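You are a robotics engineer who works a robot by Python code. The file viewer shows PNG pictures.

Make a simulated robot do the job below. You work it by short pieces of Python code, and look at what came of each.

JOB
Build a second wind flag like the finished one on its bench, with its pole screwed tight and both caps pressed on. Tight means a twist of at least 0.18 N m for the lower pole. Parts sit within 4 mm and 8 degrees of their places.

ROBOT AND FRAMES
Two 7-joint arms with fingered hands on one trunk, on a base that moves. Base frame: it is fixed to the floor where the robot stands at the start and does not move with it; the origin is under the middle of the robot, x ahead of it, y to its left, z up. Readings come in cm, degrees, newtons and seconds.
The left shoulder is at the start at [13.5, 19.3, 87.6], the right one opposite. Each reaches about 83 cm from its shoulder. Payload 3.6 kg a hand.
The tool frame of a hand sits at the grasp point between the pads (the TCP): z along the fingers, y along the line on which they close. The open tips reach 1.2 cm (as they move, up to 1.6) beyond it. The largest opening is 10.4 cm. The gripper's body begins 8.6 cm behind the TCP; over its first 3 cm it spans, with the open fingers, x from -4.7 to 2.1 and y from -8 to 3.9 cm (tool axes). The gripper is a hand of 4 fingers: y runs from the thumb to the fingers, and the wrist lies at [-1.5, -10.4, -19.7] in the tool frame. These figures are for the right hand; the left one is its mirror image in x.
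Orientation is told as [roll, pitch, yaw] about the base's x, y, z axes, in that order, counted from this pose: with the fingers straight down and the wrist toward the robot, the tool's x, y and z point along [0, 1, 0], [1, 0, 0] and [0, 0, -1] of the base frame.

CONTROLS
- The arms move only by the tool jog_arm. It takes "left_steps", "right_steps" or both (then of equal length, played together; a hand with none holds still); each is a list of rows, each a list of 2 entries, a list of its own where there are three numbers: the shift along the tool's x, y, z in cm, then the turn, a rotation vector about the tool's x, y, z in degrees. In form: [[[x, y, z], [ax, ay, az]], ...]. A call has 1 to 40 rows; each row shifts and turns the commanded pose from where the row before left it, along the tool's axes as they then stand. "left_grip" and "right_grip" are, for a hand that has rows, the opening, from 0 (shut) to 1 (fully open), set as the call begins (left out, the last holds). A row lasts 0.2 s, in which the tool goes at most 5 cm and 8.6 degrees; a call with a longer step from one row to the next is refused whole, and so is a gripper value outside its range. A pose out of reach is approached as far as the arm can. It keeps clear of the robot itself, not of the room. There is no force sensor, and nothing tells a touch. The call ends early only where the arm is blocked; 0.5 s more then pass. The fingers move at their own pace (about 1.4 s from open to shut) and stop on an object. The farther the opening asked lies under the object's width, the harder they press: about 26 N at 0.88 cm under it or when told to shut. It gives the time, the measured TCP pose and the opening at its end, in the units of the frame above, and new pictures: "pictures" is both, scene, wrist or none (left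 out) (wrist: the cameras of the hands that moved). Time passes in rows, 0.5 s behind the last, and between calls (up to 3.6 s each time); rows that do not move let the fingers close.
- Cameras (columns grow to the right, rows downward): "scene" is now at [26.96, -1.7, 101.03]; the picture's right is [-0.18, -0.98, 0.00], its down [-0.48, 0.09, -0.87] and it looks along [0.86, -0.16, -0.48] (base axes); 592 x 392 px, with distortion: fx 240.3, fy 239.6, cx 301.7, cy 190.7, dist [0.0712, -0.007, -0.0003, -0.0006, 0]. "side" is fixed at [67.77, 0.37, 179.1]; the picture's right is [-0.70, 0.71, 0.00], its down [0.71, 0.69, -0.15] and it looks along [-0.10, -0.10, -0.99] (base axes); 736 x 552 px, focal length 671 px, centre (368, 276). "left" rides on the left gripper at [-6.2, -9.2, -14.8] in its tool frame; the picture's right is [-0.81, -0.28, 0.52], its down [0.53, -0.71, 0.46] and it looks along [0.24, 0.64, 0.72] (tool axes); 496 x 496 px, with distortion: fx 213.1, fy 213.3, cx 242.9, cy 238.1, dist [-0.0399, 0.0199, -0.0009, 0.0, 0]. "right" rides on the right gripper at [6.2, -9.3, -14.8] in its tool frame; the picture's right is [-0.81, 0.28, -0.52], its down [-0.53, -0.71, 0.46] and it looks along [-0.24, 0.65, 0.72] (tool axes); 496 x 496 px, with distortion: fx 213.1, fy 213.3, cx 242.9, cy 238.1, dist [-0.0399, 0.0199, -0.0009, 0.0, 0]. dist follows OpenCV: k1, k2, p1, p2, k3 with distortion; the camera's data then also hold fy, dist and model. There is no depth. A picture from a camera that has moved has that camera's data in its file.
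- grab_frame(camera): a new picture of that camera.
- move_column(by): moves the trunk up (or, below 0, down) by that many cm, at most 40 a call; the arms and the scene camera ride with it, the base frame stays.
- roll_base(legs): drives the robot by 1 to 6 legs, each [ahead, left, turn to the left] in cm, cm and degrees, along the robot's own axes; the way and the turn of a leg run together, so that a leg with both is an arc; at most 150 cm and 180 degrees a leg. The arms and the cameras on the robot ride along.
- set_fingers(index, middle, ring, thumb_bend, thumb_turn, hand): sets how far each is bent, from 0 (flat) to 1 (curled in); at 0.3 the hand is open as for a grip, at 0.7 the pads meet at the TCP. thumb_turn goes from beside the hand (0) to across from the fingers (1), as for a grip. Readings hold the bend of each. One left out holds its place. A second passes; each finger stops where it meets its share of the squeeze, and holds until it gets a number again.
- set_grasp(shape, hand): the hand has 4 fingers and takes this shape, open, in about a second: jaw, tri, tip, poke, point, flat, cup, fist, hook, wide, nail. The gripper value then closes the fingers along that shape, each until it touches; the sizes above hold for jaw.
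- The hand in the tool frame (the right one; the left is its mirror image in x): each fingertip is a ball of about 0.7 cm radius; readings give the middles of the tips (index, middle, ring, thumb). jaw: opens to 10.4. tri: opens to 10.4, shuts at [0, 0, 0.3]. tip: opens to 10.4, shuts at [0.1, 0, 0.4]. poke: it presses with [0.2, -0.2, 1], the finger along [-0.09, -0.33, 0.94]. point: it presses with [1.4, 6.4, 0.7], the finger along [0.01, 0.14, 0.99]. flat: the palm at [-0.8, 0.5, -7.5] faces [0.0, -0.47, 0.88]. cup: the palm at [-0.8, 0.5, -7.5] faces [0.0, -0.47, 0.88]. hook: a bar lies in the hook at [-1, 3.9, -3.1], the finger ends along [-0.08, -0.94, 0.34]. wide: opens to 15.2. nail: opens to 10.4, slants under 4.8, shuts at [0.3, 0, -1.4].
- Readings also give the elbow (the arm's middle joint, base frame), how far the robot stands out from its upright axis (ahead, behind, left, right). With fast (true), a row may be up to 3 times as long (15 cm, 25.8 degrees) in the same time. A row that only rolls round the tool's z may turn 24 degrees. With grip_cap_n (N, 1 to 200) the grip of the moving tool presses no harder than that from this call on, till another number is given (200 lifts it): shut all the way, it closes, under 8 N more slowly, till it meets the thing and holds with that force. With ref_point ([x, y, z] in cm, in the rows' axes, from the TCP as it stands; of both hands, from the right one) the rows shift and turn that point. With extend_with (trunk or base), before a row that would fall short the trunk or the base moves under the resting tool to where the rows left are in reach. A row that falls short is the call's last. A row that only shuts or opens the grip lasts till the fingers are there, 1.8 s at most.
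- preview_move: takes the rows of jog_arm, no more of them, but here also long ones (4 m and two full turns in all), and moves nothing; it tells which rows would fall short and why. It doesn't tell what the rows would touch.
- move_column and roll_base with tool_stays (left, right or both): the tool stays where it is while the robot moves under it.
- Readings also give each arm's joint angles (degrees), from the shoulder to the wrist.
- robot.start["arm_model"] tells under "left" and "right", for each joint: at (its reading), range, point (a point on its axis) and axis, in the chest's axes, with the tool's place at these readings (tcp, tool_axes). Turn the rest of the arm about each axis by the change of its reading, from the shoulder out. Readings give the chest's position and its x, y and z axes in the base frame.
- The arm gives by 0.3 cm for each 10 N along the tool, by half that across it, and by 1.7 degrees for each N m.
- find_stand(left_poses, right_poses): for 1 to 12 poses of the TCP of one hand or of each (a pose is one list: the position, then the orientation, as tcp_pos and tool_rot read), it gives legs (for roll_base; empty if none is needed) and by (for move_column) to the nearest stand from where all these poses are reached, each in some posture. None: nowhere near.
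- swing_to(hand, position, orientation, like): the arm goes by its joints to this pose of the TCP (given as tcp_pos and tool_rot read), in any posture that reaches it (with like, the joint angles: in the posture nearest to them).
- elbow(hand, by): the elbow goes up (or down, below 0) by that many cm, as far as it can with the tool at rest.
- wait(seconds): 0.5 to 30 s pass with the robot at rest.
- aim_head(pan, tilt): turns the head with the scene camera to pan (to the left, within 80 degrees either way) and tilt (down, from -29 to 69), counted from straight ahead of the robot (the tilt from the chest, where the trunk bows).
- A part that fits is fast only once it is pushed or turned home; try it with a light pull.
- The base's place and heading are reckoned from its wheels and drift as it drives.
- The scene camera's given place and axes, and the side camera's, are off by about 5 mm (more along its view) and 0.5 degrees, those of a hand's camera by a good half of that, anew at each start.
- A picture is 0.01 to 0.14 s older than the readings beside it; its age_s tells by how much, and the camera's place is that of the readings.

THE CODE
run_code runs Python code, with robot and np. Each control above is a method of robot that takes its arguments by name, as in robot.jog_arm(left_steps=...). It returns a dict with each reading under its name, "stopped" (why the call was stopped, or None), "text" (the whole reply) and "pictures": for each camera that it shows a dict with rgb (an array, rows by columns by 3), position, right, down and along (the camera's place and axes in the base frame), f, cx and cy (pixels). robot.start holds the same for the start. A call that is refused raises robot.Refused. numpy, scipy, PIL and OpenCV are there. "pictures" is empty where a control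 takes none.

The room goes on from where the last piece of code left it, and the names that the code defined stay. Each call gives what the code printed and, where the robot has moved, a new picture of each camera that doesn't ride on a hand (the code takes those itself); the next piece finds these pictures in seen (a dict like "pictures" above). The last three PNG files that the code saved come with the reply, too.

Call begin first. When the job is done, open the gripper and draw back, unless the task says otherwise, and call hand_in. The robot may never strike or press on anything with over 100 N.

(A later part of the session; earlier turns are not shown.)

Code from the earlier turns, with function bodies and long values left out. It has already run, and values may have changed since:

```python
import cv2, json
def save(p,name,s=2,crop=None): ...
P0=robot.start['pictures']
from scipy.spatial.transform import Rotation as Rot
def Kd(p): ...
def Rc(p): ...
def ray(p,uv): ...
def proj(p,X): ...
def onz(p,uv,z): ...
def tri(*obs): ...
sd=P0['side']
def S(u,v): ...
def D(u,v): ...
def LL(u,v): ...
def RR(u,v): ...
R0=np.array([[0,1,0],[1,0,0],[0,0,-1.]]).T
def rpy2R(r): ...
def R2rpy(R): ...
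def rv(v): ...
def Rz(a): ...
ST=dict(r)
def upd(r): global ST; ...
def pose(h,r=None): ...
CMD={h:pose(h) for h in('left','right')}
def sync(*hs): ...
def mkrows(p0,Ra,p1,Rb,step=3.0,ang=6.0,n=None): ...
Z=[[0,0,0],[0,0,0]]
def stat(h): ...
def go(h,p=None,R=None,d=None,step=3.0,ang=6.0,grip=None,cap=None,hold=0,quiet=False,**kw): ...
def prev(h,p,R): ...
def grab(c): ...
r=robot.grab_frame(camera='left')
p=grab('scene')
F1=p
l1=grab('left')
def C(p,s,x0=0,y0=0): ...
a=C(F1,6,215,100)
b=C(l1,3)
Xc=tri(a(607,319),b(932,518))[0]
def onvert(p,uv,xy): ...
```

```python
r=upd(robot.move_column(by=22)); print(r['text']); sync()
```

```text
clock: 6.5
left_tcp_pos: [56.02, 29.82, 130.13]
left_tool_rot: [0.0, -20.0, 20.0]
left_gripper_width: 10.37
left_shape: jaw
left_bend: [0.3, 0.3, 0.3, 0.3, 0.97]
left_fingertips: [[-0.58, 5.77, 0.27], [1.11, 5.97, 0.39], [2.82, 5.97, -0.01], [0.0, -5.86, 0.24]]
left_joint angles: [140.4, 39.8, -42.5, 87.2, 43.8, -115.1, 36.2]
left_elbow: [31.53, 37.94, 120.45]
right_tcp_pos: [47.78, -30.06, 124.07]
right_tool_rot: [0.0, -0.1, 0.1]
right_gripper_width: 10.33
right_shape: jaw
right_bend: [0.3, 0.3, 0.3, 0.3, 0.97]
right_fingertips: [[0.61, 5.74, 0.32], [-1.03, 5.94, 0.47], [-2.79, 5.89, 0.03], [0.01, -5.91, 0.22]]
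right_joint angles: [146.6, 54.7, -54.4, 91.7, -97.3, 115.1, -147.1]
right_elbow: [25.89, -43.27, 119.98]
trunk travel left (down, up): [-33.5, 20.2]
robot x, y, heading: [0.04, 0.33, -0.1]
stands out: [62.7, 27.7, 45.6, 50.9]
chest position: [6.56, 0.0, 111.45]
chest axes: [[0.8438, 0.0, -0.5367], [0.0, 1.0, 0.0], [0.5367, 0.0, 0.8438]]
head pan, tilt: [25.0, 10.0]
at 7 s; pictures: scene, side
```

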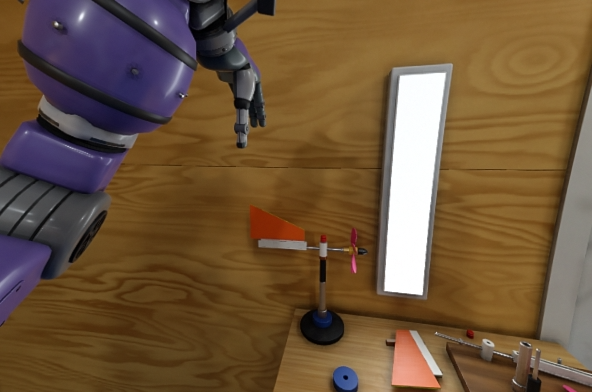

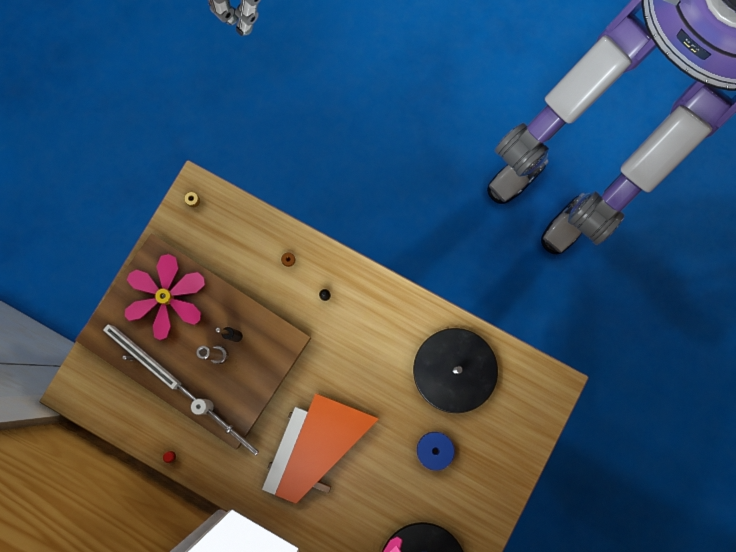

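```python
from scipy.optimize import least_squares
AM=robot.start['arm_model']
def chest(r=None):
    r=r or ST
    return np.array(r['chest position'],float),np.array(r['chest axes'],float).T
def fkc(h,q,pts=False):
    m=AM[h];R=np.eye(3);t=np.zeros(3);Ps=[];Ax=[]
    for i in range(7):
        a=np.array(m['axis'][i]);a=a/np.linalg.norm(a);c=np.array(m['point'][i])
        Ps.append(R@c+t);Ax.append(R@a)
        Ri=cv2.Rodrigues(a*np.radians(q[i]-m['at'][i]))[0]
        t=t+R@(c-Ri@c);R=R@Ri
    p=R@np.array(m['tcp'])+t;Rt=R@np.array(m['tool_axes']).T
    return (p,Rt,np.array(Ps),np.array(Ax)) if pts else (p,Rt)
def fk(h,q,ch=None):
    c,Rch=ch or chest();p,R,Ps,Ax=fkc(h,q,True)
    return c+Rch@p,Rch@R,c+Ps@Rch.T
def ik(h,p,R,q0=None,ch=None,marg=3,it=80):
    c,Rch=ch or chest();R=rpy2R(R) if np.shape(R)==(3,) else R
    pt=Rch.T@(np.array(p,float)-c);Rt=Rch.T@R
    rg=np.array(AM[h]['range']);lo=rg[:,0]+marg;hi=rg[:,1]-marg
    q=np.clip(np.array(q0 if q0 is not None else ST[h+'_joint angles'],float),lo,hi)
    for k in range(it):
        pp,RR_,Ps,Ax=fkc(h,q,True)
        e=np.r_[pt-pp,20*Rot.from_matrix(Rt@RR_.T).as_rotvec()]
        if np.linalg.norm(e)<0.02: break
        J=np.vstack([np.cross(Ax,pp-Ps).T,20*Ax.T])
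        act=np.ones(7,bool)
        for _ in range(3):
            Ja=J*act;dq=np.degrees(Ja.T@np.linalg.solve(Ja@Ja.T+1.0*np.eye(6),e))
            bad=act&(((q<=lo+1e-6)&(dq<0))|((q>=hi-1e-6)&(dq>0)))
            if not bad.any():break
            act&=~bad
        dq*=min(1,15/(np.abs(dq).max()+1e-9));q=np.clip(q+dq,lo,hi)
    return q,np.linalg.norm(e)
for h in('left','right'):
    p,R,Ps=fk(h,ST[h+'_joint angles']);print(p,R2rpy(R),Ps[3],pose(h)[0])
def chest_at(x,y,hd,ch=None):
    c,Rch=ch or (np.array([6.56,0,111.45]),np.array([[0.8438,0,-0.5367],[0,1,0],[0.5367,0,0.8438]]).T)
    return np.array([x,y,0])+Rz(hd)@c,Rz(hd)@Rch
QN={'left':[90,35,-40,85,40,-60,30],'right':[90,35,-40,85,-130,60,-150]}
for stand in [(12,0,15),(17,-3,15.8),(20,-8,15.8)]:
  ch=chest_at(*stand);print(stand)
  for n,p in dict(base=(58,9,78),top=(58,9,104),pole=(81,-18,87),cap=(97,-13,76),prop=(81,-30,79),brass=(67,-39,76),ring=(68,15,76)).items():
    for h in('left','right'):
        ok=[]
        for yaw in range(-150,181,15):
            q,e=ik(h,p,[0,0,yaw],QN[h],ch)
            if e<0.1: ok.append(yaw)
        print('  ',n,h,ok)
```

```text
[ 56.15  29.87 130.19] [ -0.14 -20.15  20.05] [ 31.59  37.72 120.19] [ 56.02  29.82 130.13]
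[ 47.89 -29.97 124.01] [-0.08  0.08  0.15] [ 25.78 -43.35 120.09] [ 47.78 -30.06 124.07]
(12, 0, 15)
   base left [-150, -135, -120, -105, -90, -75, -60, -45, -30, -15, 0, 15, 30, 45]
   base right [-150, -135, -120, -105, -90, -75, -60, -45, -30, -15, 0, 15, 30, 45, 60, 75]
   top left [-150, -135, -120, -105, -90, -75, -60, -45, -30, -15, 0, 15, 30, 45, 60, 75, 90, 105, 120, 135]
   top right [-150, -135, -120, -105, -90, -75, -60, -45, -30, -15, 0, 15, 30, 45, 60, 75]
   pole left []
   pole right [-105, -90, -75, -60, -45, -30, -15, 0, 15]
   cap left []
   cap right []
   prop left []
   prop right [-105, -90, -75, -60, -45, -30, -15, 0]
   brass left []
   brass right [-150, -135, -120, -105, -90, -75, -60, -45, -30, -15, 0, 30, 45, 60, 75, 90, 105]
   ring left [-105, -90, -75, -60, -45, -30, -15, 0, 15, 30, 45, 60, 75, 105]
   ring right [-75, -60, -45, -30, -15, 0, 15, 30, 45, 60]
(17, -3, 15.8)
   base left [-150, -135, -120, -105, -90, -75, -60, -45, -30, -15, 0, 15, 30, 45, 60]
   base right [-150, -135, -120, -105, -90, -75, -60, -45, -30, -15, 0, 15, 30, 45, 60, 75, 90]
   top left [-150, -135, -120, -105, -90, -75, -60, -45, -30, -15, 0, 15, 30, 45, 60, 75, 90, 105]
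   top right [-150, -135, -120, -105, -90, -75, -60, -45, -30, -15, 0, 15, 30, 45, 60, 75]
   pole left []
   pole right [-150, -135, -120, -105, -90, -75, -60, -45, -30, -15, 0, 15, 30]
   cap left []
   cap right [-30, -15, 0]
   prop left []
   prop right [-150, -135, -120, -105, -90, -75, -60, -45, -30, -15, 0, 15]
   brass left []
   brass right [-150, -135, -120, -105, -90, -75, -60, -45, -30, -15, 0, 15, 30, 45, 60, 75, 90, 105, 120]
   ring left [-150, -135, -120, -105, -90, -75, -60, -45, -30, -15, 0, 15, 30, 45, 60, 75, 120]
   ring right [-90, -75, -60, -45, -30, -15, 0, 15, 30, 45, 60, 75]
(20, -8, 15.8)
   base left [-150, -135, -120, -105, -90, -75, -60, -45, -30, -15, 0, 15, 30, 45, 60]
   base right [-150, -135, -120, -105, -90, -75, -60, -45, -30, -15, 0, 15, 30, 45, 60, 75, 90, 105]
   top left [-150, -135, -120, -105, -90, -75, -60, -45, -30, -15, 0, 15, 30, 45, 60, 75, 90, 105]
   top right [-150, -135, -120, -105, -90, -75, -60, -45, -30, -15, 0, 15, 30, 45, 60, 75, 90]
   pole left [-60, -45, -30, -15]
   pole right [-150, -135, -120, -105, -90, -75, -60, -45, -30, -15, 0, 15, 30, 45]
   cap left []
   cap right [-45, -30, -15, 0, 15]
   prop left []
   prop right [-150, -135, -120, -105, -90, -75, -60, -45, -30, -15, 0, 15, 30]
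   brass left []
   brass right [-150, -135, -120, -105, -90, -75, -60, -45, -30, -15, 0, 15, 30, 45, 60, 75, 90, 105]
   ring left [-150, -135, -120, -105, -90, -75, -60, -45, -30, -15, 0, 15, 30, 45, 60, 75, 90]
   ring right [-60, -45, -30, -15, 0, 15, 30, 45, 60, 75]
at 7 s; pictures: none, as the robot has not moved
```

```python
go('left',[42,26,116],[0,-10,0]); go('right',[42,-26,116],[0,-10,0])
r=upd(robot.roll_base(legs=[[0,-10,0],[0,0,15.8],[17,0,0]])); print(r['text']); sync()
r=upd(robot.aim_head(pan=-12,tilt=45))
```

```text
left p [ 42.29  25.97 116.02] rpy [  0.4 -10.3   0. ] err [ 0.29 -0.03  0.02] [ 0.39 -0.3   0.07] w 10.37 q [136.2, 70.9, -50.6, 127.6, 86.1, -102.5, 52.4]
right p [ 41.81 -25.87 116.02] rpy [  0.1 -10.   -0.2] err [-0.19  0.13  0.02] [ 0.1  -0.   -0.18] w 10.38 q [138.6, 72.1, -53.1, 128.2, -92.6, 101.4, -126.9]
clock: 13.6
left_tcp_pos: [49.03, 31.76, 116.06]
left_tool_rot: [0.0, -10.1, 16.8]
left_gripper_width: 10.37
left_shape: jaw
left_bend: [0.3, 0.3, 0.3, 0.3, 0.97]
left_fingertips: [[-0.58, 5.77, 0.27], [1.11, 5.97, 0.39], [2.82, 5.97, -0.01], [0.0, -5.86, 0.24]]
left_joint angles: [137.4, 71.3, -52.2, 127.5, 86.4, -101.7, 52.4]
left_elbow: [20.75, 46.25, 115.71]
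right_tcp_pos: [63.65, -18.18, 115.95]
right_tool_rot: [0.1, -9.8, 16.6]
right_gripper_width: 10.38
right_shape: jaw
right_bend: [0.3, 0.3, 0.3, 0.3, 0.97]
right_fingertips: [[0.61, 5.74, 0.32], [-1.03, 5.94, 0.47], [-2.79, 5.89, 0.03], [0.01, -5.91, 0.22]]
right_joint angles: [138.7, 71.9, -53.1, 128.0, -92.6, 101.6, -127.1]
right_elbow: [48.15, -45.84, 115.65]
trunk travel left (down, up): [-33.8, 19.9]
robot x, y, heading: [16.14, -5.26, 16.9]
stands out: [49.6, 27.6, 55.4, 55.4]
chest position: [22.25, -3.51, 111.55]
chest axes: [[0.8089, 0.2436, -0.5351], [-0.2884, 0.9575, 0.0], [0.5124, 0.1543, 0.8448]]
head pan, tilt: [25.0, 10.0]
at 15 s; pictures: scene, side
```

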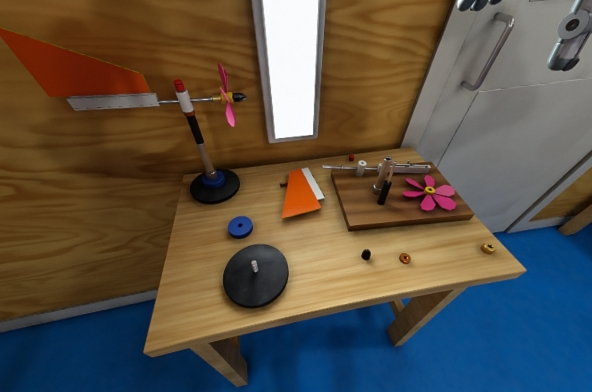

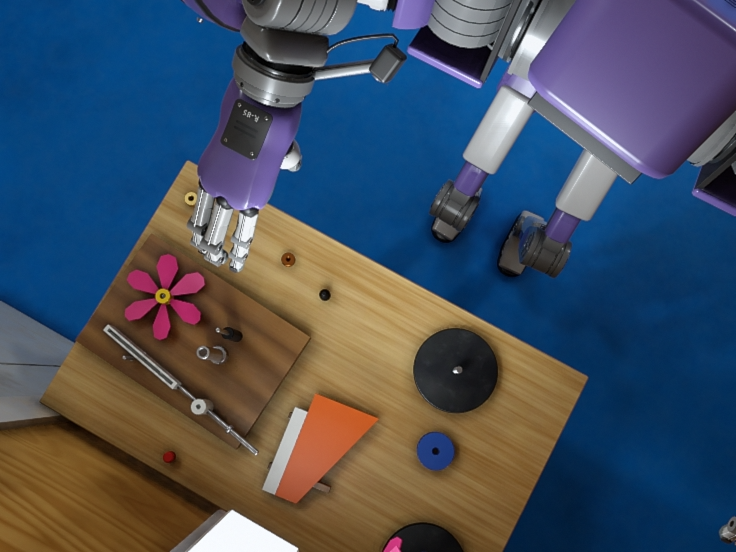

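```python
r=upd(robot.wait(seconds=2)); sync(); stat('right')
go('right',[66,-24,98],[0,0,17])
for i in range(3):
    upd(robot.wait(seconds=0.7)); stat('right'); print(ST['chest position'],ST['robot x, y, heading'])
for i in range(2):
    go('right',hold=1)
go('right',d=[0.2,0,0]); go('right',d=[0.2,0,0]); go('right',d=[0,0.2,0]);go('right',d=[0,0,-0.2])
r1=grab('right'); save(r1,'a.png',3)
```

```text
right p [ 63.62 -18.19 115.98] rpy [ 0.1 -9.8 16.7] err [0. 0. 0.] [0. 0. 0.] w 10.38 q [138.7, 71.9, -53.1, 128.0, -92.6, 101.6, -127.1]
right p [ 65.87 -23.94  97.7 ] rpy [ 0.   0.2 16.9] err [-0.13  0.06 -0.3 ] [-0.06  0.19 -0.1 ] w 10.38 q [112.9, 93.4, -65.2, 134.6, -103.6, 73.1, -136.3]
right p [ 65.89 -23.92  97.75] rpy [ 0.   0.2 16.9] err [-0.11  0.08 -0.25] [-0.06  0.19 -0.1 ] w 10.38 q [112.9, 93.3, -65.2, 134.6, -103.6, 73.2, -136.3]
[22.23, -3.52, 111.55] [16.19, -5.25, 16.9]
right p [ 65.89 -23.91  97.75] rpy [ 0.   0.2 16.9] err [-0.11  0.09 -0.25] [-0.06  0.19 -0.1 ] w 10.38 q [112.9, 93.3, -65.2, 134.6, -103.6, 73.2, -136.3]
[22.23, -3.52, 111.55] [16.19, -5.25, 16.9]
right p [ 65.89 -23.92  97.75] rpy [ 0.   0.2 16.9] err [-0.11  0.08 -0.25] [-0.06  0.19 -0.1 ] w 10.38 q [112.9, 93.3, -65.2, 134.6, -103.6, 73.2, -136.3]
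[22.23, -3.52, 111.55] [16.19, -5.25, 16.9]
right p [ 65.89 -23.92  97.75] rpy [ 0.   0.2 16.9] err [-0.11  0.08 -0.25] [-0.06  0.19 -0.1 ] w 10.38 q [112.9, 93.3, -65.2, 134.6, -103.6, 73.2, -136.3]
right p [ 65.89 -23.92  97.75] rpy [ 0.   0.2 16.9] err [-0.11  0.08 -0.25] [-0.06  0.19 -0.1 ] w 10.38 q [112.9, 93.3, -65.2, 134.6, -103.6, 73.2, -136.3]
right p [ 66.11 -23.93  97.92] rpy [ 0.   0.2 16.9] err [-0.09  0.07 -0.08] [-0.06  0.19 -0.1 ] w 10.38 q [113.0, 92.9, -65.0, 134.1, -103.5, 73.4, -136.5]
right p [ 66.37 -23.88  97.9 ] rpy [ 0.   0.2 16.9] err [-0.03  0.12 -0.1 ] [-0.06  0.19 -0.1 ] w 10.38 q [112.9, 92.6, -65.0, 133.5, -103.6, 73.4, -136.8]
right p [ 66.38 -23.67  98.01] rpy [ 0.   0.2 16.9] err [-0.02  0.13  0.01] [-0.06  0.19 -0.1 ] w 10.38 q [113.0, 92.2, -64.8, 133.6, -103.7, 73.8, -136.4]
right p [ 66.48 -23.66  97.79] rpy [-0.1  0.2 16.9] err [ 0.08  0.14 -0.01] [-0.15  0.16 -0.1 ] w 10.38 q [112.7, 92.3, -65.0, 133.7, -104.0, 73.4, -136.3]
at 24 s; pictures: scene, side, a.png
```

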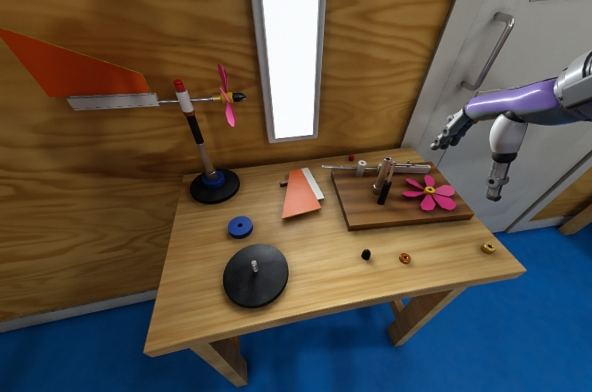

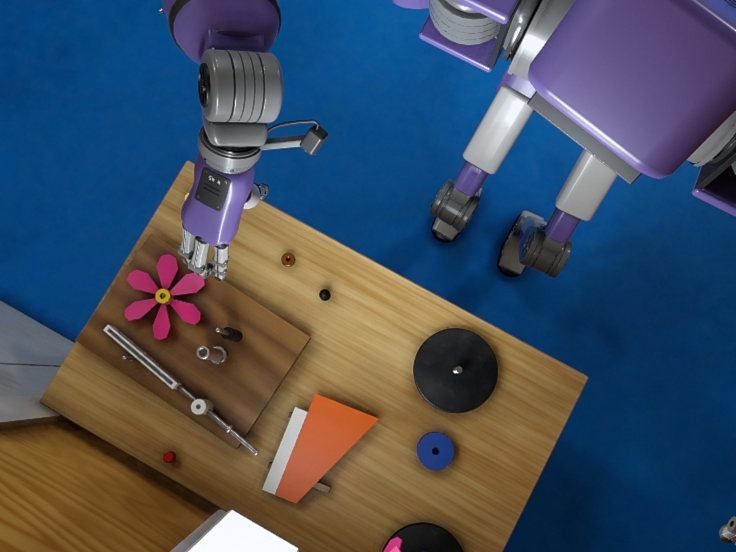

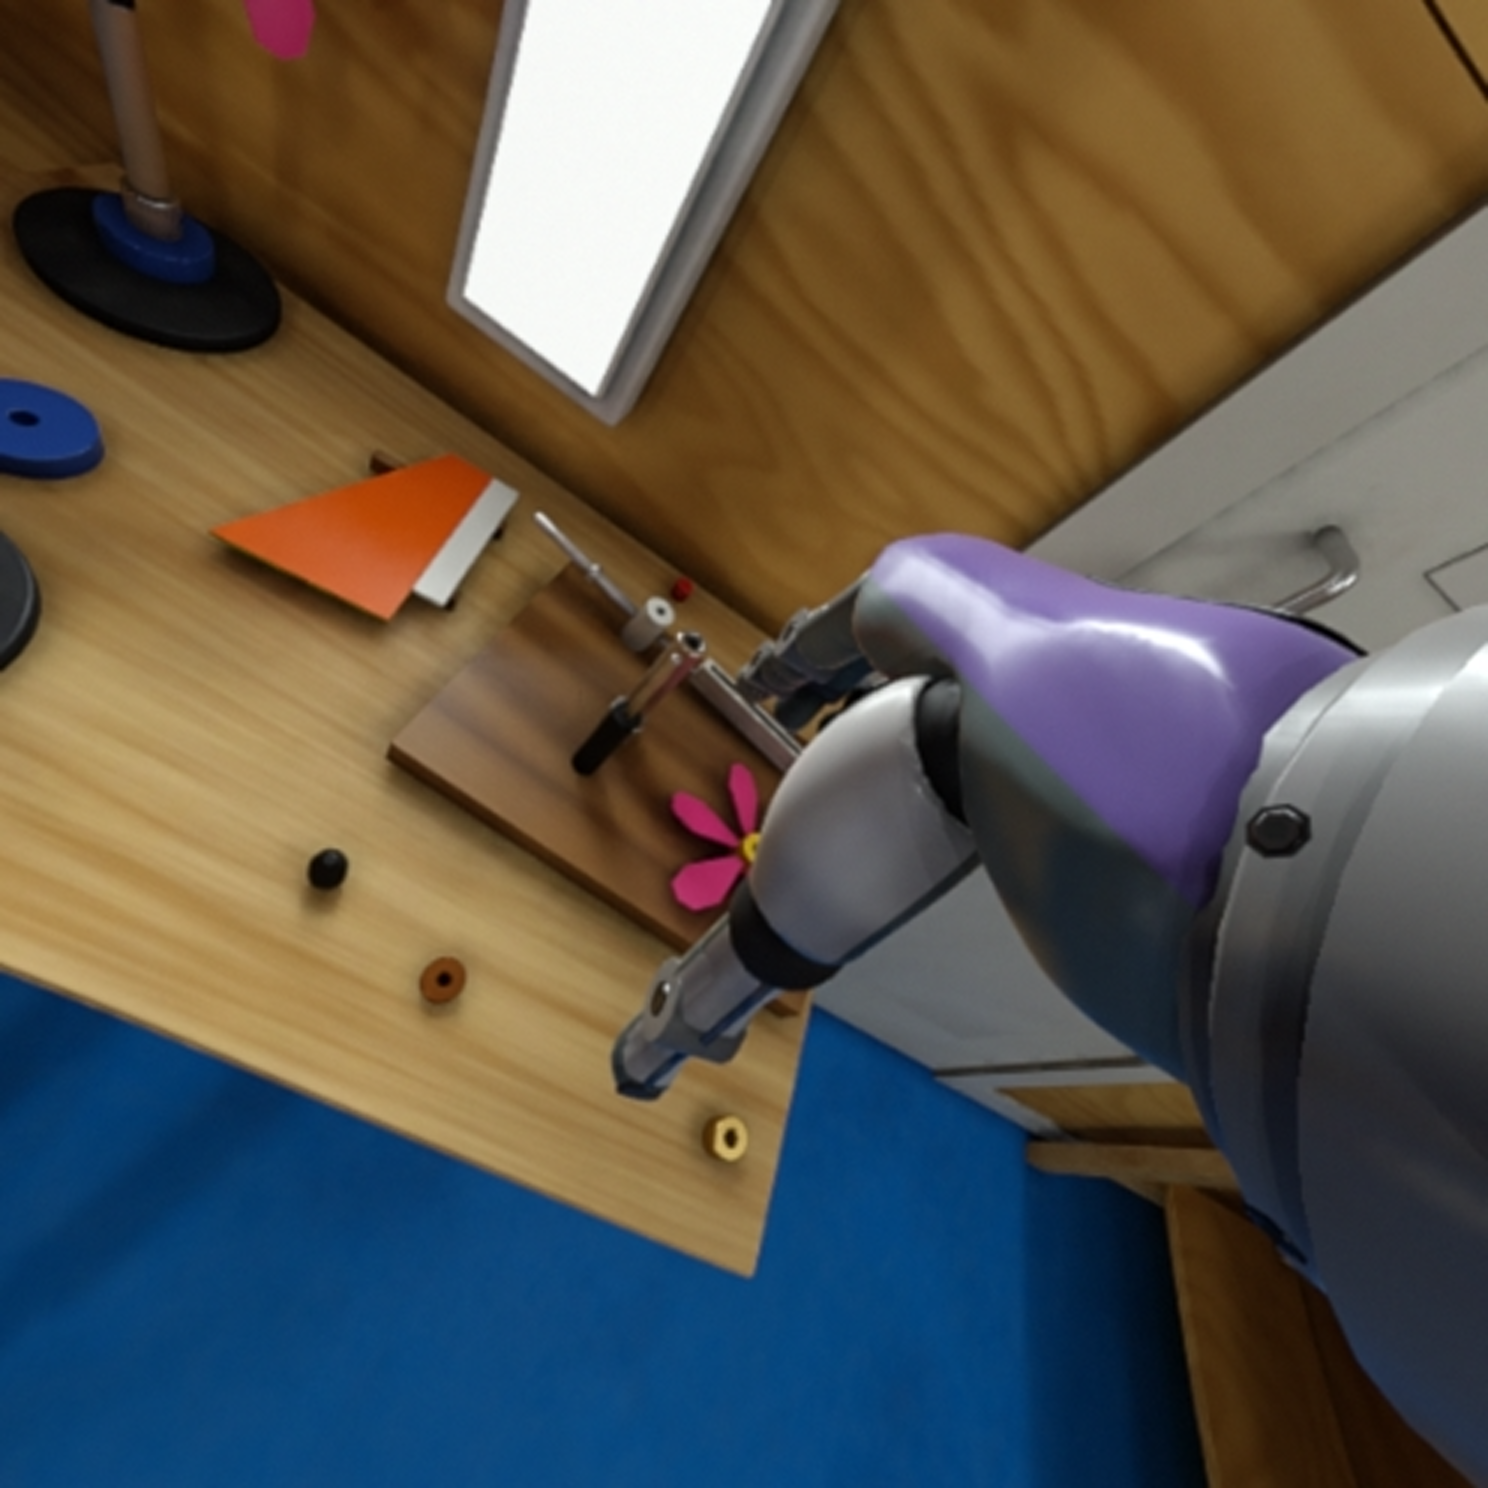

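```python
import pickle
def shot(c):
    p=grab(c); p['cmd']={h:(CMD[h][0].copy(),CMD[h][1].copy()) for h in CMD}; p['cam']=c; return p
CAL=[]
posesR=[([66,-24,98],[0,0,17]),([76,-28,97],[0,0,0]),([86,-24,97],[0,-5,-15]),([80,-26,97],[-20,0,20]),([72,-22,98],[10,15,45]),([68,-34,88],[0,0,-20]),
 ([62,-28,84],[0,0,17]),([60,-18,84],[0,-20,-25]),([58,-14,86],[15,10,50]),([66,-4,86],[0,0,10]),([60,2,87],[0,-15,40]),([58,-2,88],[-15,10,-20]),([54,0,86],[0,-30,0]),([56,-4,96],[0,0,70])]
for p,o in posesR:
    print(p,o,ik('right',p,o)[1].round(2),end='; ')
print()
for p,o in posesR:
    r=go('right',p,o,hold=2,quiet=True)
    if r['stopped']: break
    CAL.append(shot('right')); print((pose('right')[0]-CMD['right'][0]),ST['chest position'])
def mont(ps,name,cols=4,s=1.0):
    ims=[(p['rgb'] if isinstance(p,dict) else p) for p in ps];h=max(i.shape[0] for i in ims);w=max(i.shape[1] for i in ims)
    cols=min(cols,len(ims));rows=-(-len(ims)//cols);M=np.zeros((rows*h,cols*w,3),np.uint8)
    for k,i in enumerate(ims): M[k//cols*h:k//cols*h+i.shape[0],k%cols*w:k%cols*w+i.shape[1]]=i
    save(M,name,s)
mont(CAL,'a.png',4,0.9)
```

```text
[66, -24, 98] [0, 0, 17] 0.01; [76, -28, 97] [0, 0, 0] 0.0; [86, -24, 97] [0, -5, -15] 0.0; [80, -26, 97] [-20, 0, 20] 0.0; [72, -22, 98] [10, 15, 45] 2.12; [68, -34, 88] [0, 0, -20] 0.0; [62, -28, 84] [0, 0, 17] 0.0; [60, -18, 84] [0, -20, -25] 3.62; [58, -14, 86] [15, 10, 50] 0.02; [66, -4, 86] [0, 0, 10] 0.0; [60, 2, 87] [0, -15, 40] 0.87; [58, -2, 88] [-15, 10, -20] 0.0; [54, 0, 86] [0, -30, 0] 0.95; [56, -4, 96] [0, 0, 70] 0.0; 
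[0.09 0.16 0.02] [22.23, -3.51, 111.55]
[0.05 0.1  0.03] [22.2, -3.52, 111.55]
[ 0.19  0.04 -0.02] [22.28, -3.59, 111.69]
[ 0.09 -0.07 -0.09] [22.28, -3.59, 111.69]
[ 1.7  -0.44 -0.38] [22.27, -3.49, 111.98]
[ 1.5  -0.97  0.36] [22.3, -3.54, 111.29]
[ 2.5  -1.01 -0.91] [22.32, -3.55, 111.29]
[ 4.32 -8.75 -0.86] [22.3, -3.55, 111.29]
[  3.59 -10.44  -1.23] [22.31, -3.58, 111.82]
[ 0.87 -8.63 -2.45] [22.29, -3.58, 111.87]
[ -0.68 -10.54  -2.22] [22.17, -3.54, 111.56]
[ 1.51 -6.92 -3.22] [22.32, -3.49, 112.01]
[ 4.26 -9.74 -2.04] [22.25, -3.42, 110.89]
[ 6.48 -5.55 -5.45] [22.31, -3.51, 111.15]
at 50 s; pictures: scene, side, a.png
```

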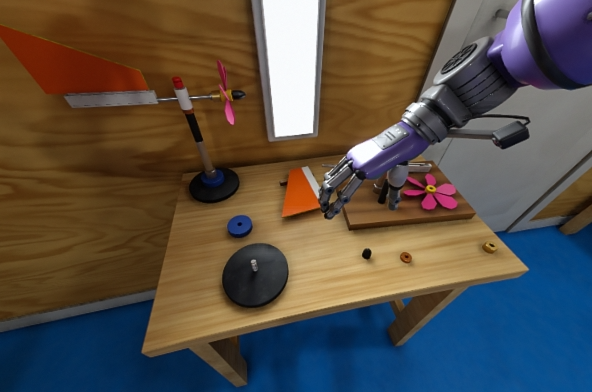

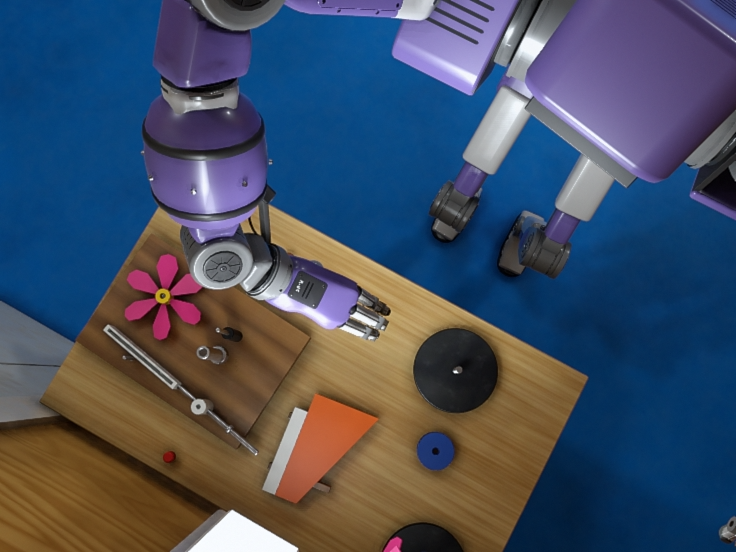

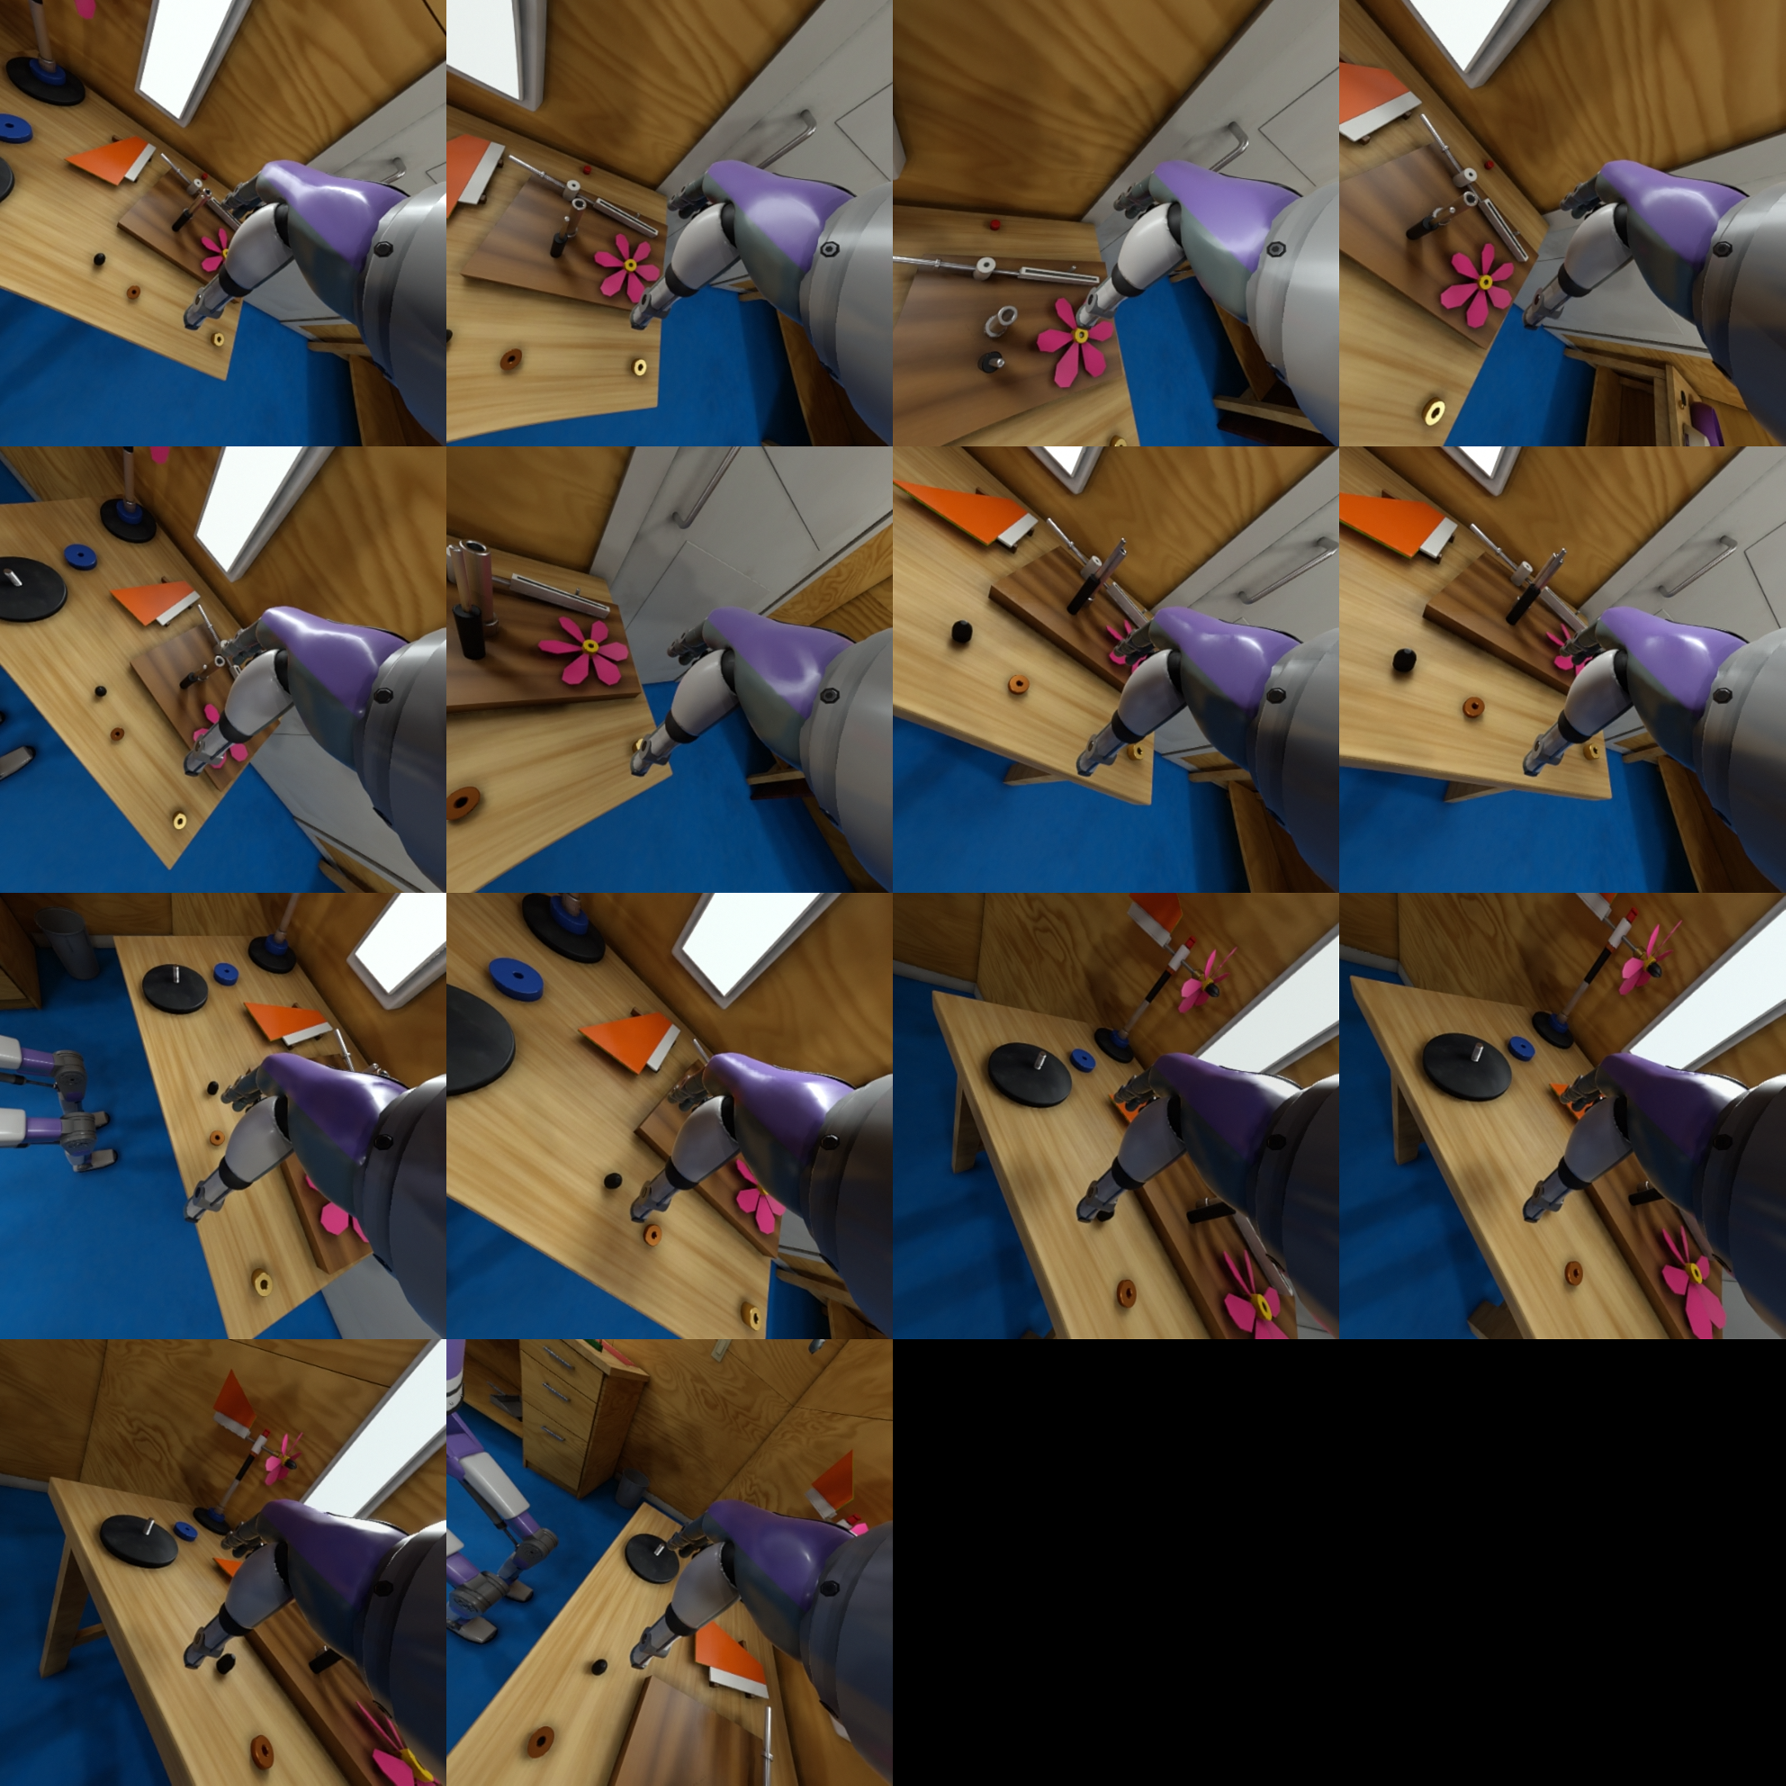

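```python
print(ST['text']); print([k for k in ST.keys()])
sync()
r=prev('right',[54,0,86],[0,-30,0]); print(r.keys())
r=prev('right',[62,-10,92],[0,0,20])
a0=P0['side']['rgb'].astype(float);a1=seen['side']['rgb'].astype(float)
save(np.clip(np.abs(a0-a1)*3,0,255).astype(np.uint8),'a.png',1)
```

```text
clock: 49.7
left_tcp_pos: [49.01, 31.74, 116.08]
left_tool_rot: [0.1, -10.1, 16.8]
left_gripper_width: 10.37
left_shape: jaw
left_bend: [0.3, 0.3, 0.3, 0.3, 0.97]
left_fingertips: [[-0.58, 5.77, 0.27], [1.11, 5.97, 0.39], [2.82, 5.97, -0.01], [0.0, -5.86, 0.24]]
left_joint angles: [138.3, 70.7, -51.8, 126.7, 86.8, -102.6, 52.2]
left_elbow: [21.17, 46.12, 115.07]
right_tcp_pos: [62.48, -9.55, 90.55]
right_tool_rot: [5.2, -7.7, 108.2]
right_gripper_width: 10.38
right_shape: jaw
right_bend: [0.3, 0.3, 0.3, 0.3, 0.97]
right_fingertips: [[0.61, 5.74, 0.32], [-1.03, 5.94, 0.47], [-2.79, 5.89, 0.03], [0.01, -5.91, 0.22]]
right_joint angles: [-6.0, 146.8, 6.1, 107.8, -163.7, -49.3, -115.2]
right_elbow: [52.14, -32.47, 128.83]
right hand out of reach, approached as far as the arm can: row 10 (row 10: joint 2, 5 at its end (1 is at the shoulder); short by 0.5 cm and 3.0 degrees)
right joints allow a turn about the tool's z of: [360.0, 0.0]
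trunk travel left (down, up): [-33.1, 20.5]
robot x, y, heading: [16.19, -5.25, 16.9]
stands out: [52.1, 27.8, 55.2, 43.2]
chest position: [22.31, -3.51, 111.15]
chest axes: [[0.8065, 0.2429, -0.539], [-0.2883, 0.9575, 0.0001], [0.5161, 0.1553, 0.8423]]
head pan, tilt: [-11.9, 45.0]
['stopped', 'text', 'clock', 'left_tcp_pos', 'left_tool_rot', 'left_gripper_width', 'left_shape', 'left_bend', 'left_fingertips', 'left_joint angles', 'left_elbow', 'right_tcp_pos', 'right_tool_rot', 'right_gripper_width', 'right_shape', 'right_bend', 'right_fingertips', 'right_joint angles', 'right_elbow', 'right hand out of reach, approached as far as the arm can', "right joints allow a turn about the tool's z of", 'trunk travel left (down, up)', 'robot x, y, heading', 'stands out', 'chest position', 'chest axes', 'head pan, tilt', 'pictures']
right hand would fall short: row 7, 8, 9, 10, 11, 12, 13, 14 (row 7: joint 4 at its end (1 is at the shoulder); short by 1.1 cm and 8.0 degrees; the last pose is in reach with the trunk moved by 5.0 cm; with extend_with the robot looks for a place from which the rows are in reach)
right fingertips at the last pose, as now bent (base frame): [[59.1, 0.5, 88.8], [59.3, -1.2, 88.7], [59.1, -2.9, 89.1], [49.0, -0.1, 82.9]]
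dict_keys(['stopped', 'text', 'right hand would fall short', 'right fingertips at the last pose, as now bent (base frame)', 'pictures'])
every row is in reach
right fingertips at the last pose, as now bent (base frame): [[67.2, -7.5, 91.8], [67.9, -9.1, 91.7], [68.4, -10.7, 92.1], [56.4, -12.1, 91.9]]
at 50 s; pictures: scene, side, a.png
```

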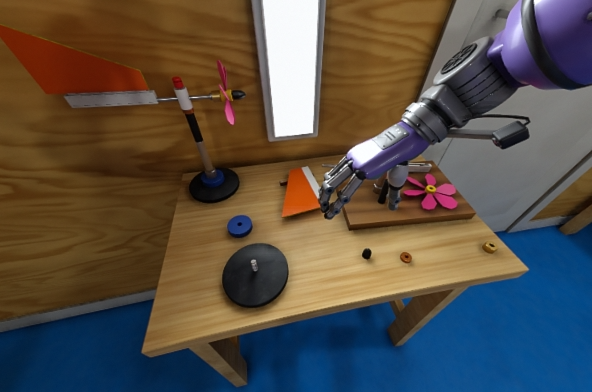

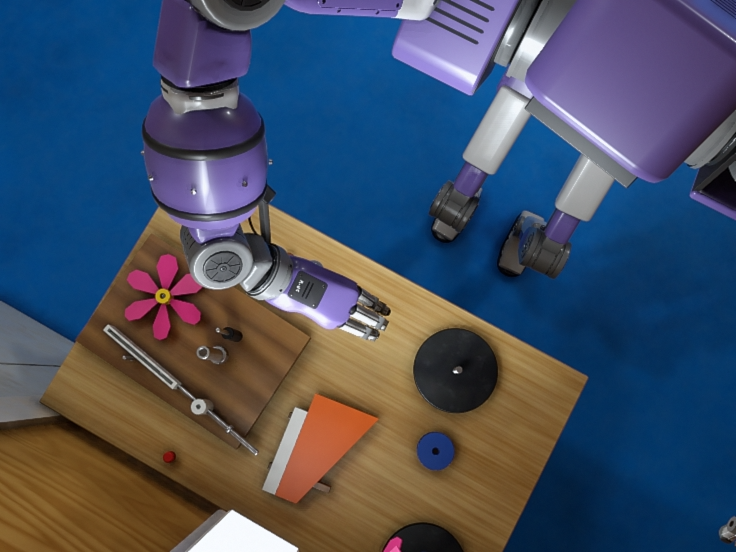

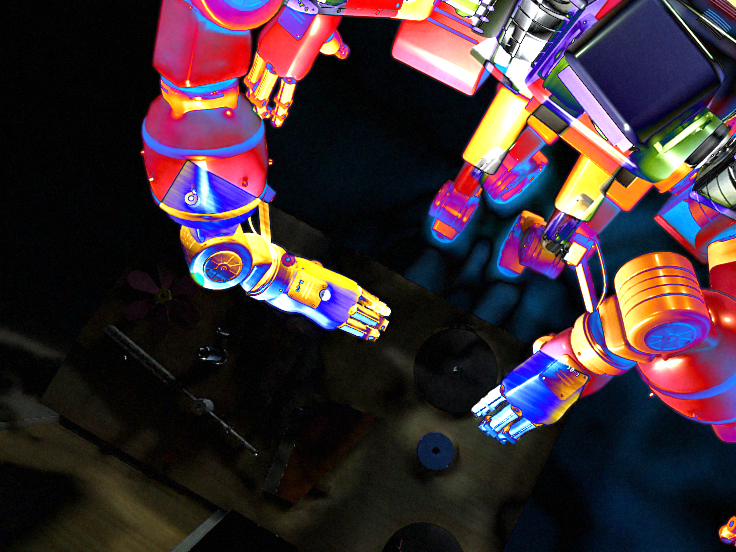

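```python
class Short(Exception): pass
def isshort(r): return [k+': '+str(v) for k,v in r.items() if 'out of reach' in k or 'fall short' in k or 'fell short' in k]
def play(h,rows,p1,Rb,grip=None,cap=None,quiet=False,check=True,**kw):
    for i in range(0,len(rows),40):
        a={h+'_steps':rows[i:i+40]}
        if check:
            s=isshort(robot.preview_move(**a))
            if s:
                if i>0: sync(h)
                raise Short('PREVIEW '+str(s))
        if grip is not None and i==0: a[h+'_grip']=float(grip)
        if cap is not None and i==0: a['grip_cap_n']=cap
        r=upd(robot.jog_arm(**a,**kw))
        if r['stopped'] or isshort(r):
            stat(h); sync(h); raise Short('RUN '+str(r['stopped'])+str(isshort(r)))
    CMD[h]=(p1,Rb)
    if not quiet: stat(h)
    if np.linalg.norm(pose(h)[0]-p1)>1.5: stat(h); raise Short('far off')
    return r
def go(h,p=None,R=None,d=None,step=3.0,ang=6.0,hold=0,**kw):
    p0,Ra=CMD[h]
    p1=np.array(p,float) if p is not None else p0.copy()
    if d is not None: p1=p1+np.array(d,float)
    Rb=Ra if R is None else (rpy2R(R) if np.shape(R)==(3,) else R)
    return play(h,mkrows(p0,Ra,p1,Rb,step,ang)+[Z]*hold,p1,Rb,**kw)
def tour(h,poses,L):
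    for p,o in poses:
        try: go(h,p,o,hold=2,quiet=True)
        except Short as e:
            print(p,o,str(e)[:150])
            if not str(e).startswith('PREVIEW'): break
            continue
        L.append(shot(h)); print((pose(h)[0]-CMD[h][0]),ST['chest position'],ST[h+'_joint angles'])
sync()
tour('right',[([64,-6,92],[0,0,40]),([64,2,87],[0,0,15]),([70,6,85],[0,0,0]),([64,4,86],[-10,10,-20]),([68,-12,98],[0,0,10]),([66,-26,102],[0,0,10])],CAL)
tour('left',[([56,24,102],[0,0,10]),([60,18,90],[0,0,0]),([64,16,86],[0,0,-20]),([62,20,86],[10,5,20]),([66,8,86],[0,0,-35]),([62,4,88],[0,-10,-10]),([66,-2,88],[15,0,-20]),([58,12,92],[-15,10,-50]),([58,20,98],[0,-15,0])],CAL)
mont(CAL[14:],'a.png',4,0.8)
```

```text
[64, -6, 92] [0, 0, 40] PREVIEW ['right hand would fall short: row 9, 10 (row 9: joint 2, 5 at its end (1 is at the shoulder); short by 0.2 cm and 3.0 degrees; another postur
[0.   0.05 0.24] [22.32, -3.5, 111.1] [-37.3, 146.3, 61.7, 128.1, -126.0, 72.4, -74.6]
[70, 6, 85] [0, 0, 0] PREVIEW ['right hand would fall short: row 2, 3 (row 2: joint 1, 2 at its end (1 is at the shoulder); short by 1.1 cm and 2.0 degrees; another posture
[64, 4, 86] [-10, 10, -20] PREVIEW ['right hand would fall short: row 3, 4, 5, 6, 7 (row 3: joint 2 at its end (1 is at the shoulder); short by 0.4 cm and 5.0 degrees; another p
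[ 0.02 -0.13  0.15] [22.36, -3.48, 111.38] [-19.6, 115.8, 63.7, 131.6, -109.0, 74.4, -103.8]
[ 0.27 -0.2   0.08] [22.4, -3.54, 111.29] [-8.9, 87.4, 68.1, 131.4, -100.4, 84.9, -134.9]
[-0.14 -0.14 -0.44] [22.37, -3.57, 111.33] [121.6, 58.8, -64.8, 130.8, 72.4, -92.2, 61.2]
[ 0.31  0.11 -0.3 ] [22.27, -3.53, 111.53] [107.6, 49.4, -75.2, 127.6, 52.6, -79.9, 60.1]
[ 0.31  0.04 -0.14] [22.33, -3.6, 111.1] [107.0, 45.5, -79.0, 114.9, 59.4, -63.3, 35.4]
[-0.03  0.03 -0.1 ] [22.3, -3.55, 111.38] [108.1, 37.9, -80.9, 117.0, 46.7, -97.4, 73.7]
[0.22 0.03 0.05] [22.3, -3.55, 111.36] [107.3, 33.3, -79.7, 107.1, 64.5, -60.8, 23.2]
[ 0.04 -0.04 -0.01] [22.37, -3.45, 111.51] [102.2, 29.1, -80.0, 127.7, 32.2, -82.1, 68.1]
[ 0.04 -0.08 -0.18] [22.23, -3.57, 111.39] [111.2, 8.2, -84.8, 106.4, 41.4, -88.4, 53.5]
[ 0.05  0.15 -0.05] [22.32, -3.51, 111.55] [106.3, 39.5, -66.1, 106.2, 95.4, -79.5, 2.9]
[0.05 0.1  0.11] [22.33, -3.45, 110.93] [108.4, 60.2, -63.3, 141.2, 50.6, -78.9, 62.2]
at 74 s; pictures: scene, side, a.png
```

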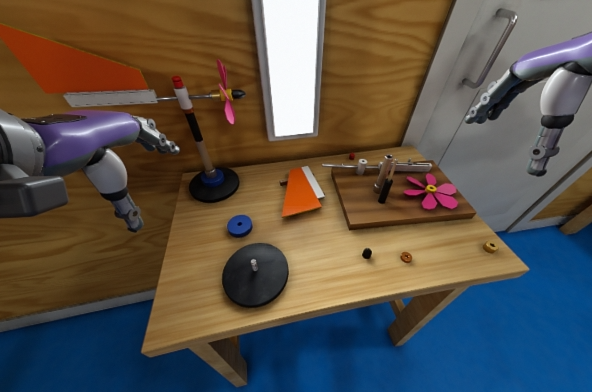

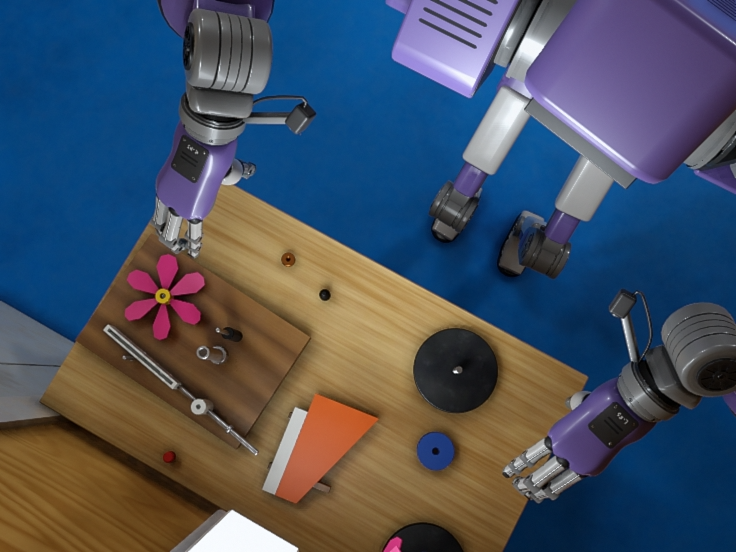

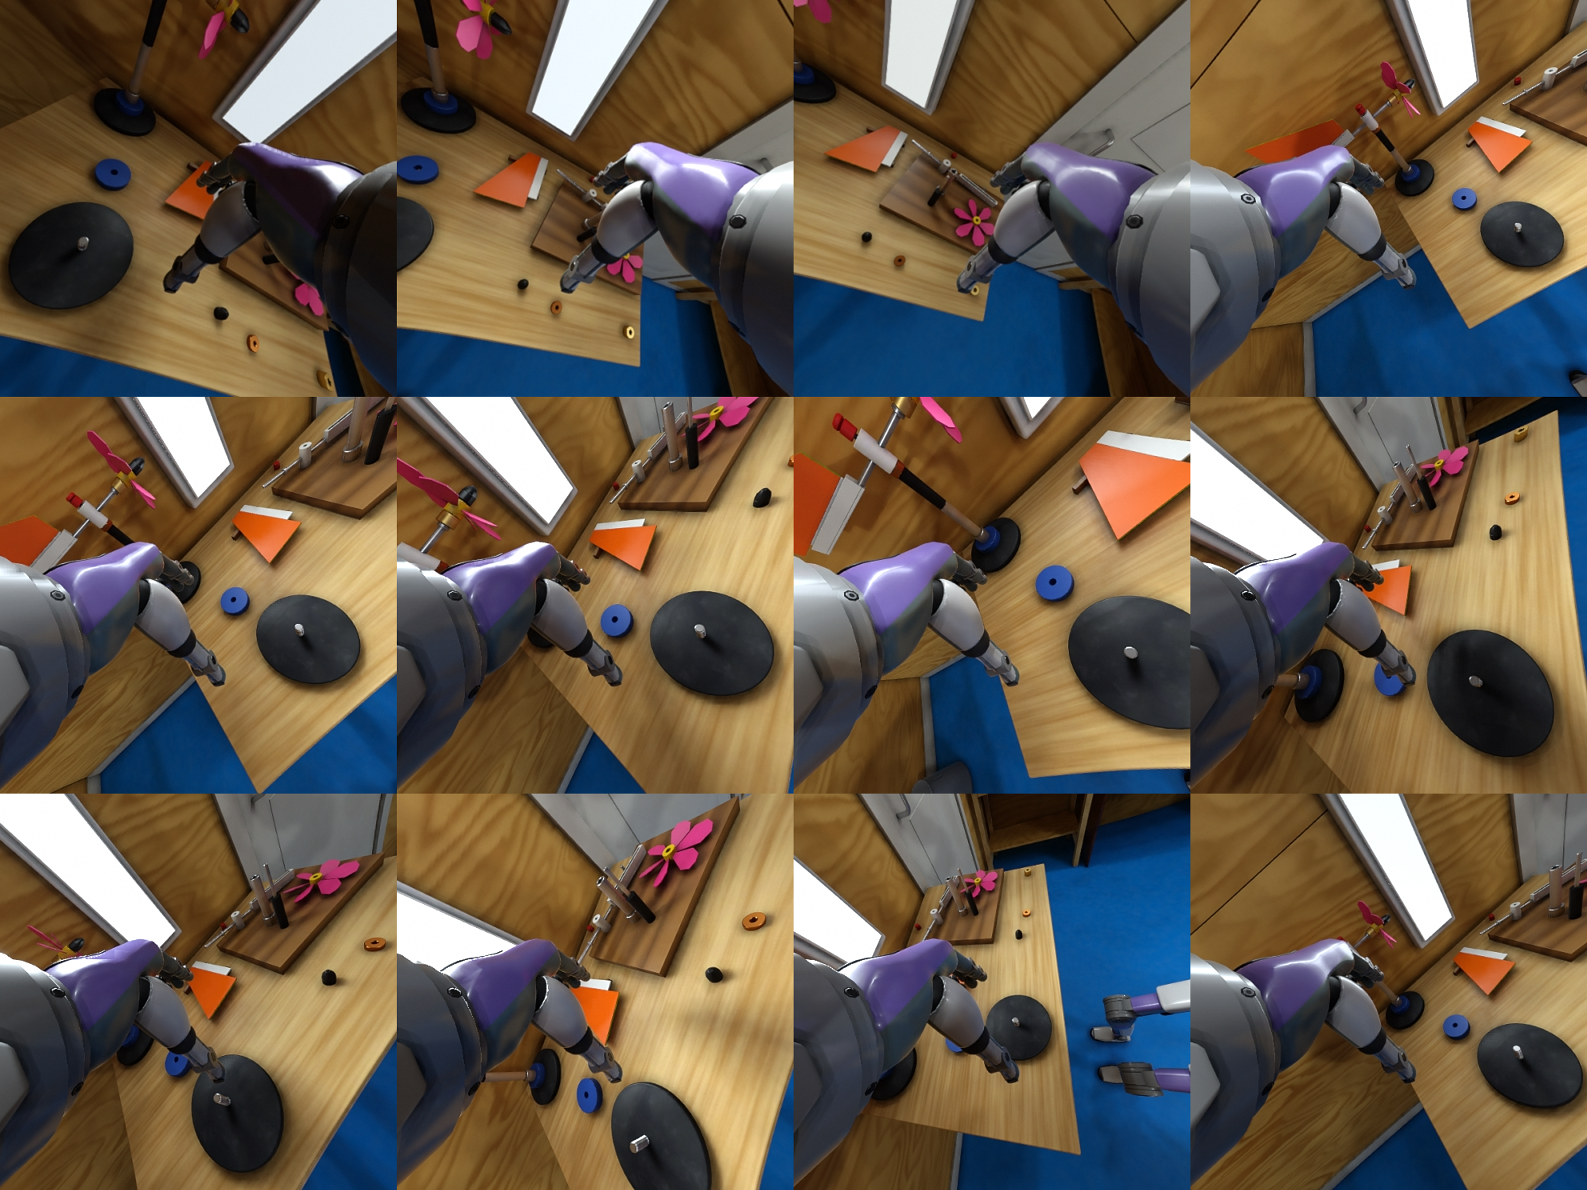

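```python
CAL.append(shot('scene')); CAL.append(shot('side'))
def cropat(p,X,half=40,s=6):
    u,v=proj(p,X);x0=int(round(u))-half;y0=int(round(v))-half
    im=cv2.copyMakeBorder(p['rgb'],200,200,200,200,cv2.BORDER_CONSTANT)
    c=im[max(0,y0+200):y0+200+2*half,max(0,x0+200):x0+200+2*half]
    return cv2.resize(np.ascontiguousarray(c),None,fx=s,fy=s,interpolation=cv2.INTER_CUBIC)
mont([cropat(CAL[5],[79,-18,84],75,4),cropat(CAL[2],[79,-18,84],50,6),cropat(CAL[2],[88,-14,80],60,5),cropat(CAL[2],[90,-25,80],60,5),cropat(CAL[5],[81,-30,79],60,5),cropat(CAL[20],[80,25,100],75,4)],'a.png',3)
mont([cropat(CAL[7],[63.7,-13.2,76],25,8),cropat(CAL[12],[63.7,-13.2,76],25,8),cropat(CAL[7],[63.5,-21.6,75],25,8),cropat(CAL[8],[67.5,-39.3,75],25,8),cropat(CAL[2],[97,-13,75],25,8),cropat(CAL[23],[58,9,78],25,8),cropat(CAL[6],[78,-4,76],50,4),cropat(CAL[19],[82,17,100],50,4)],'b.png',4)
```

```text
at 74 s; pictures: a.png, b.png
```

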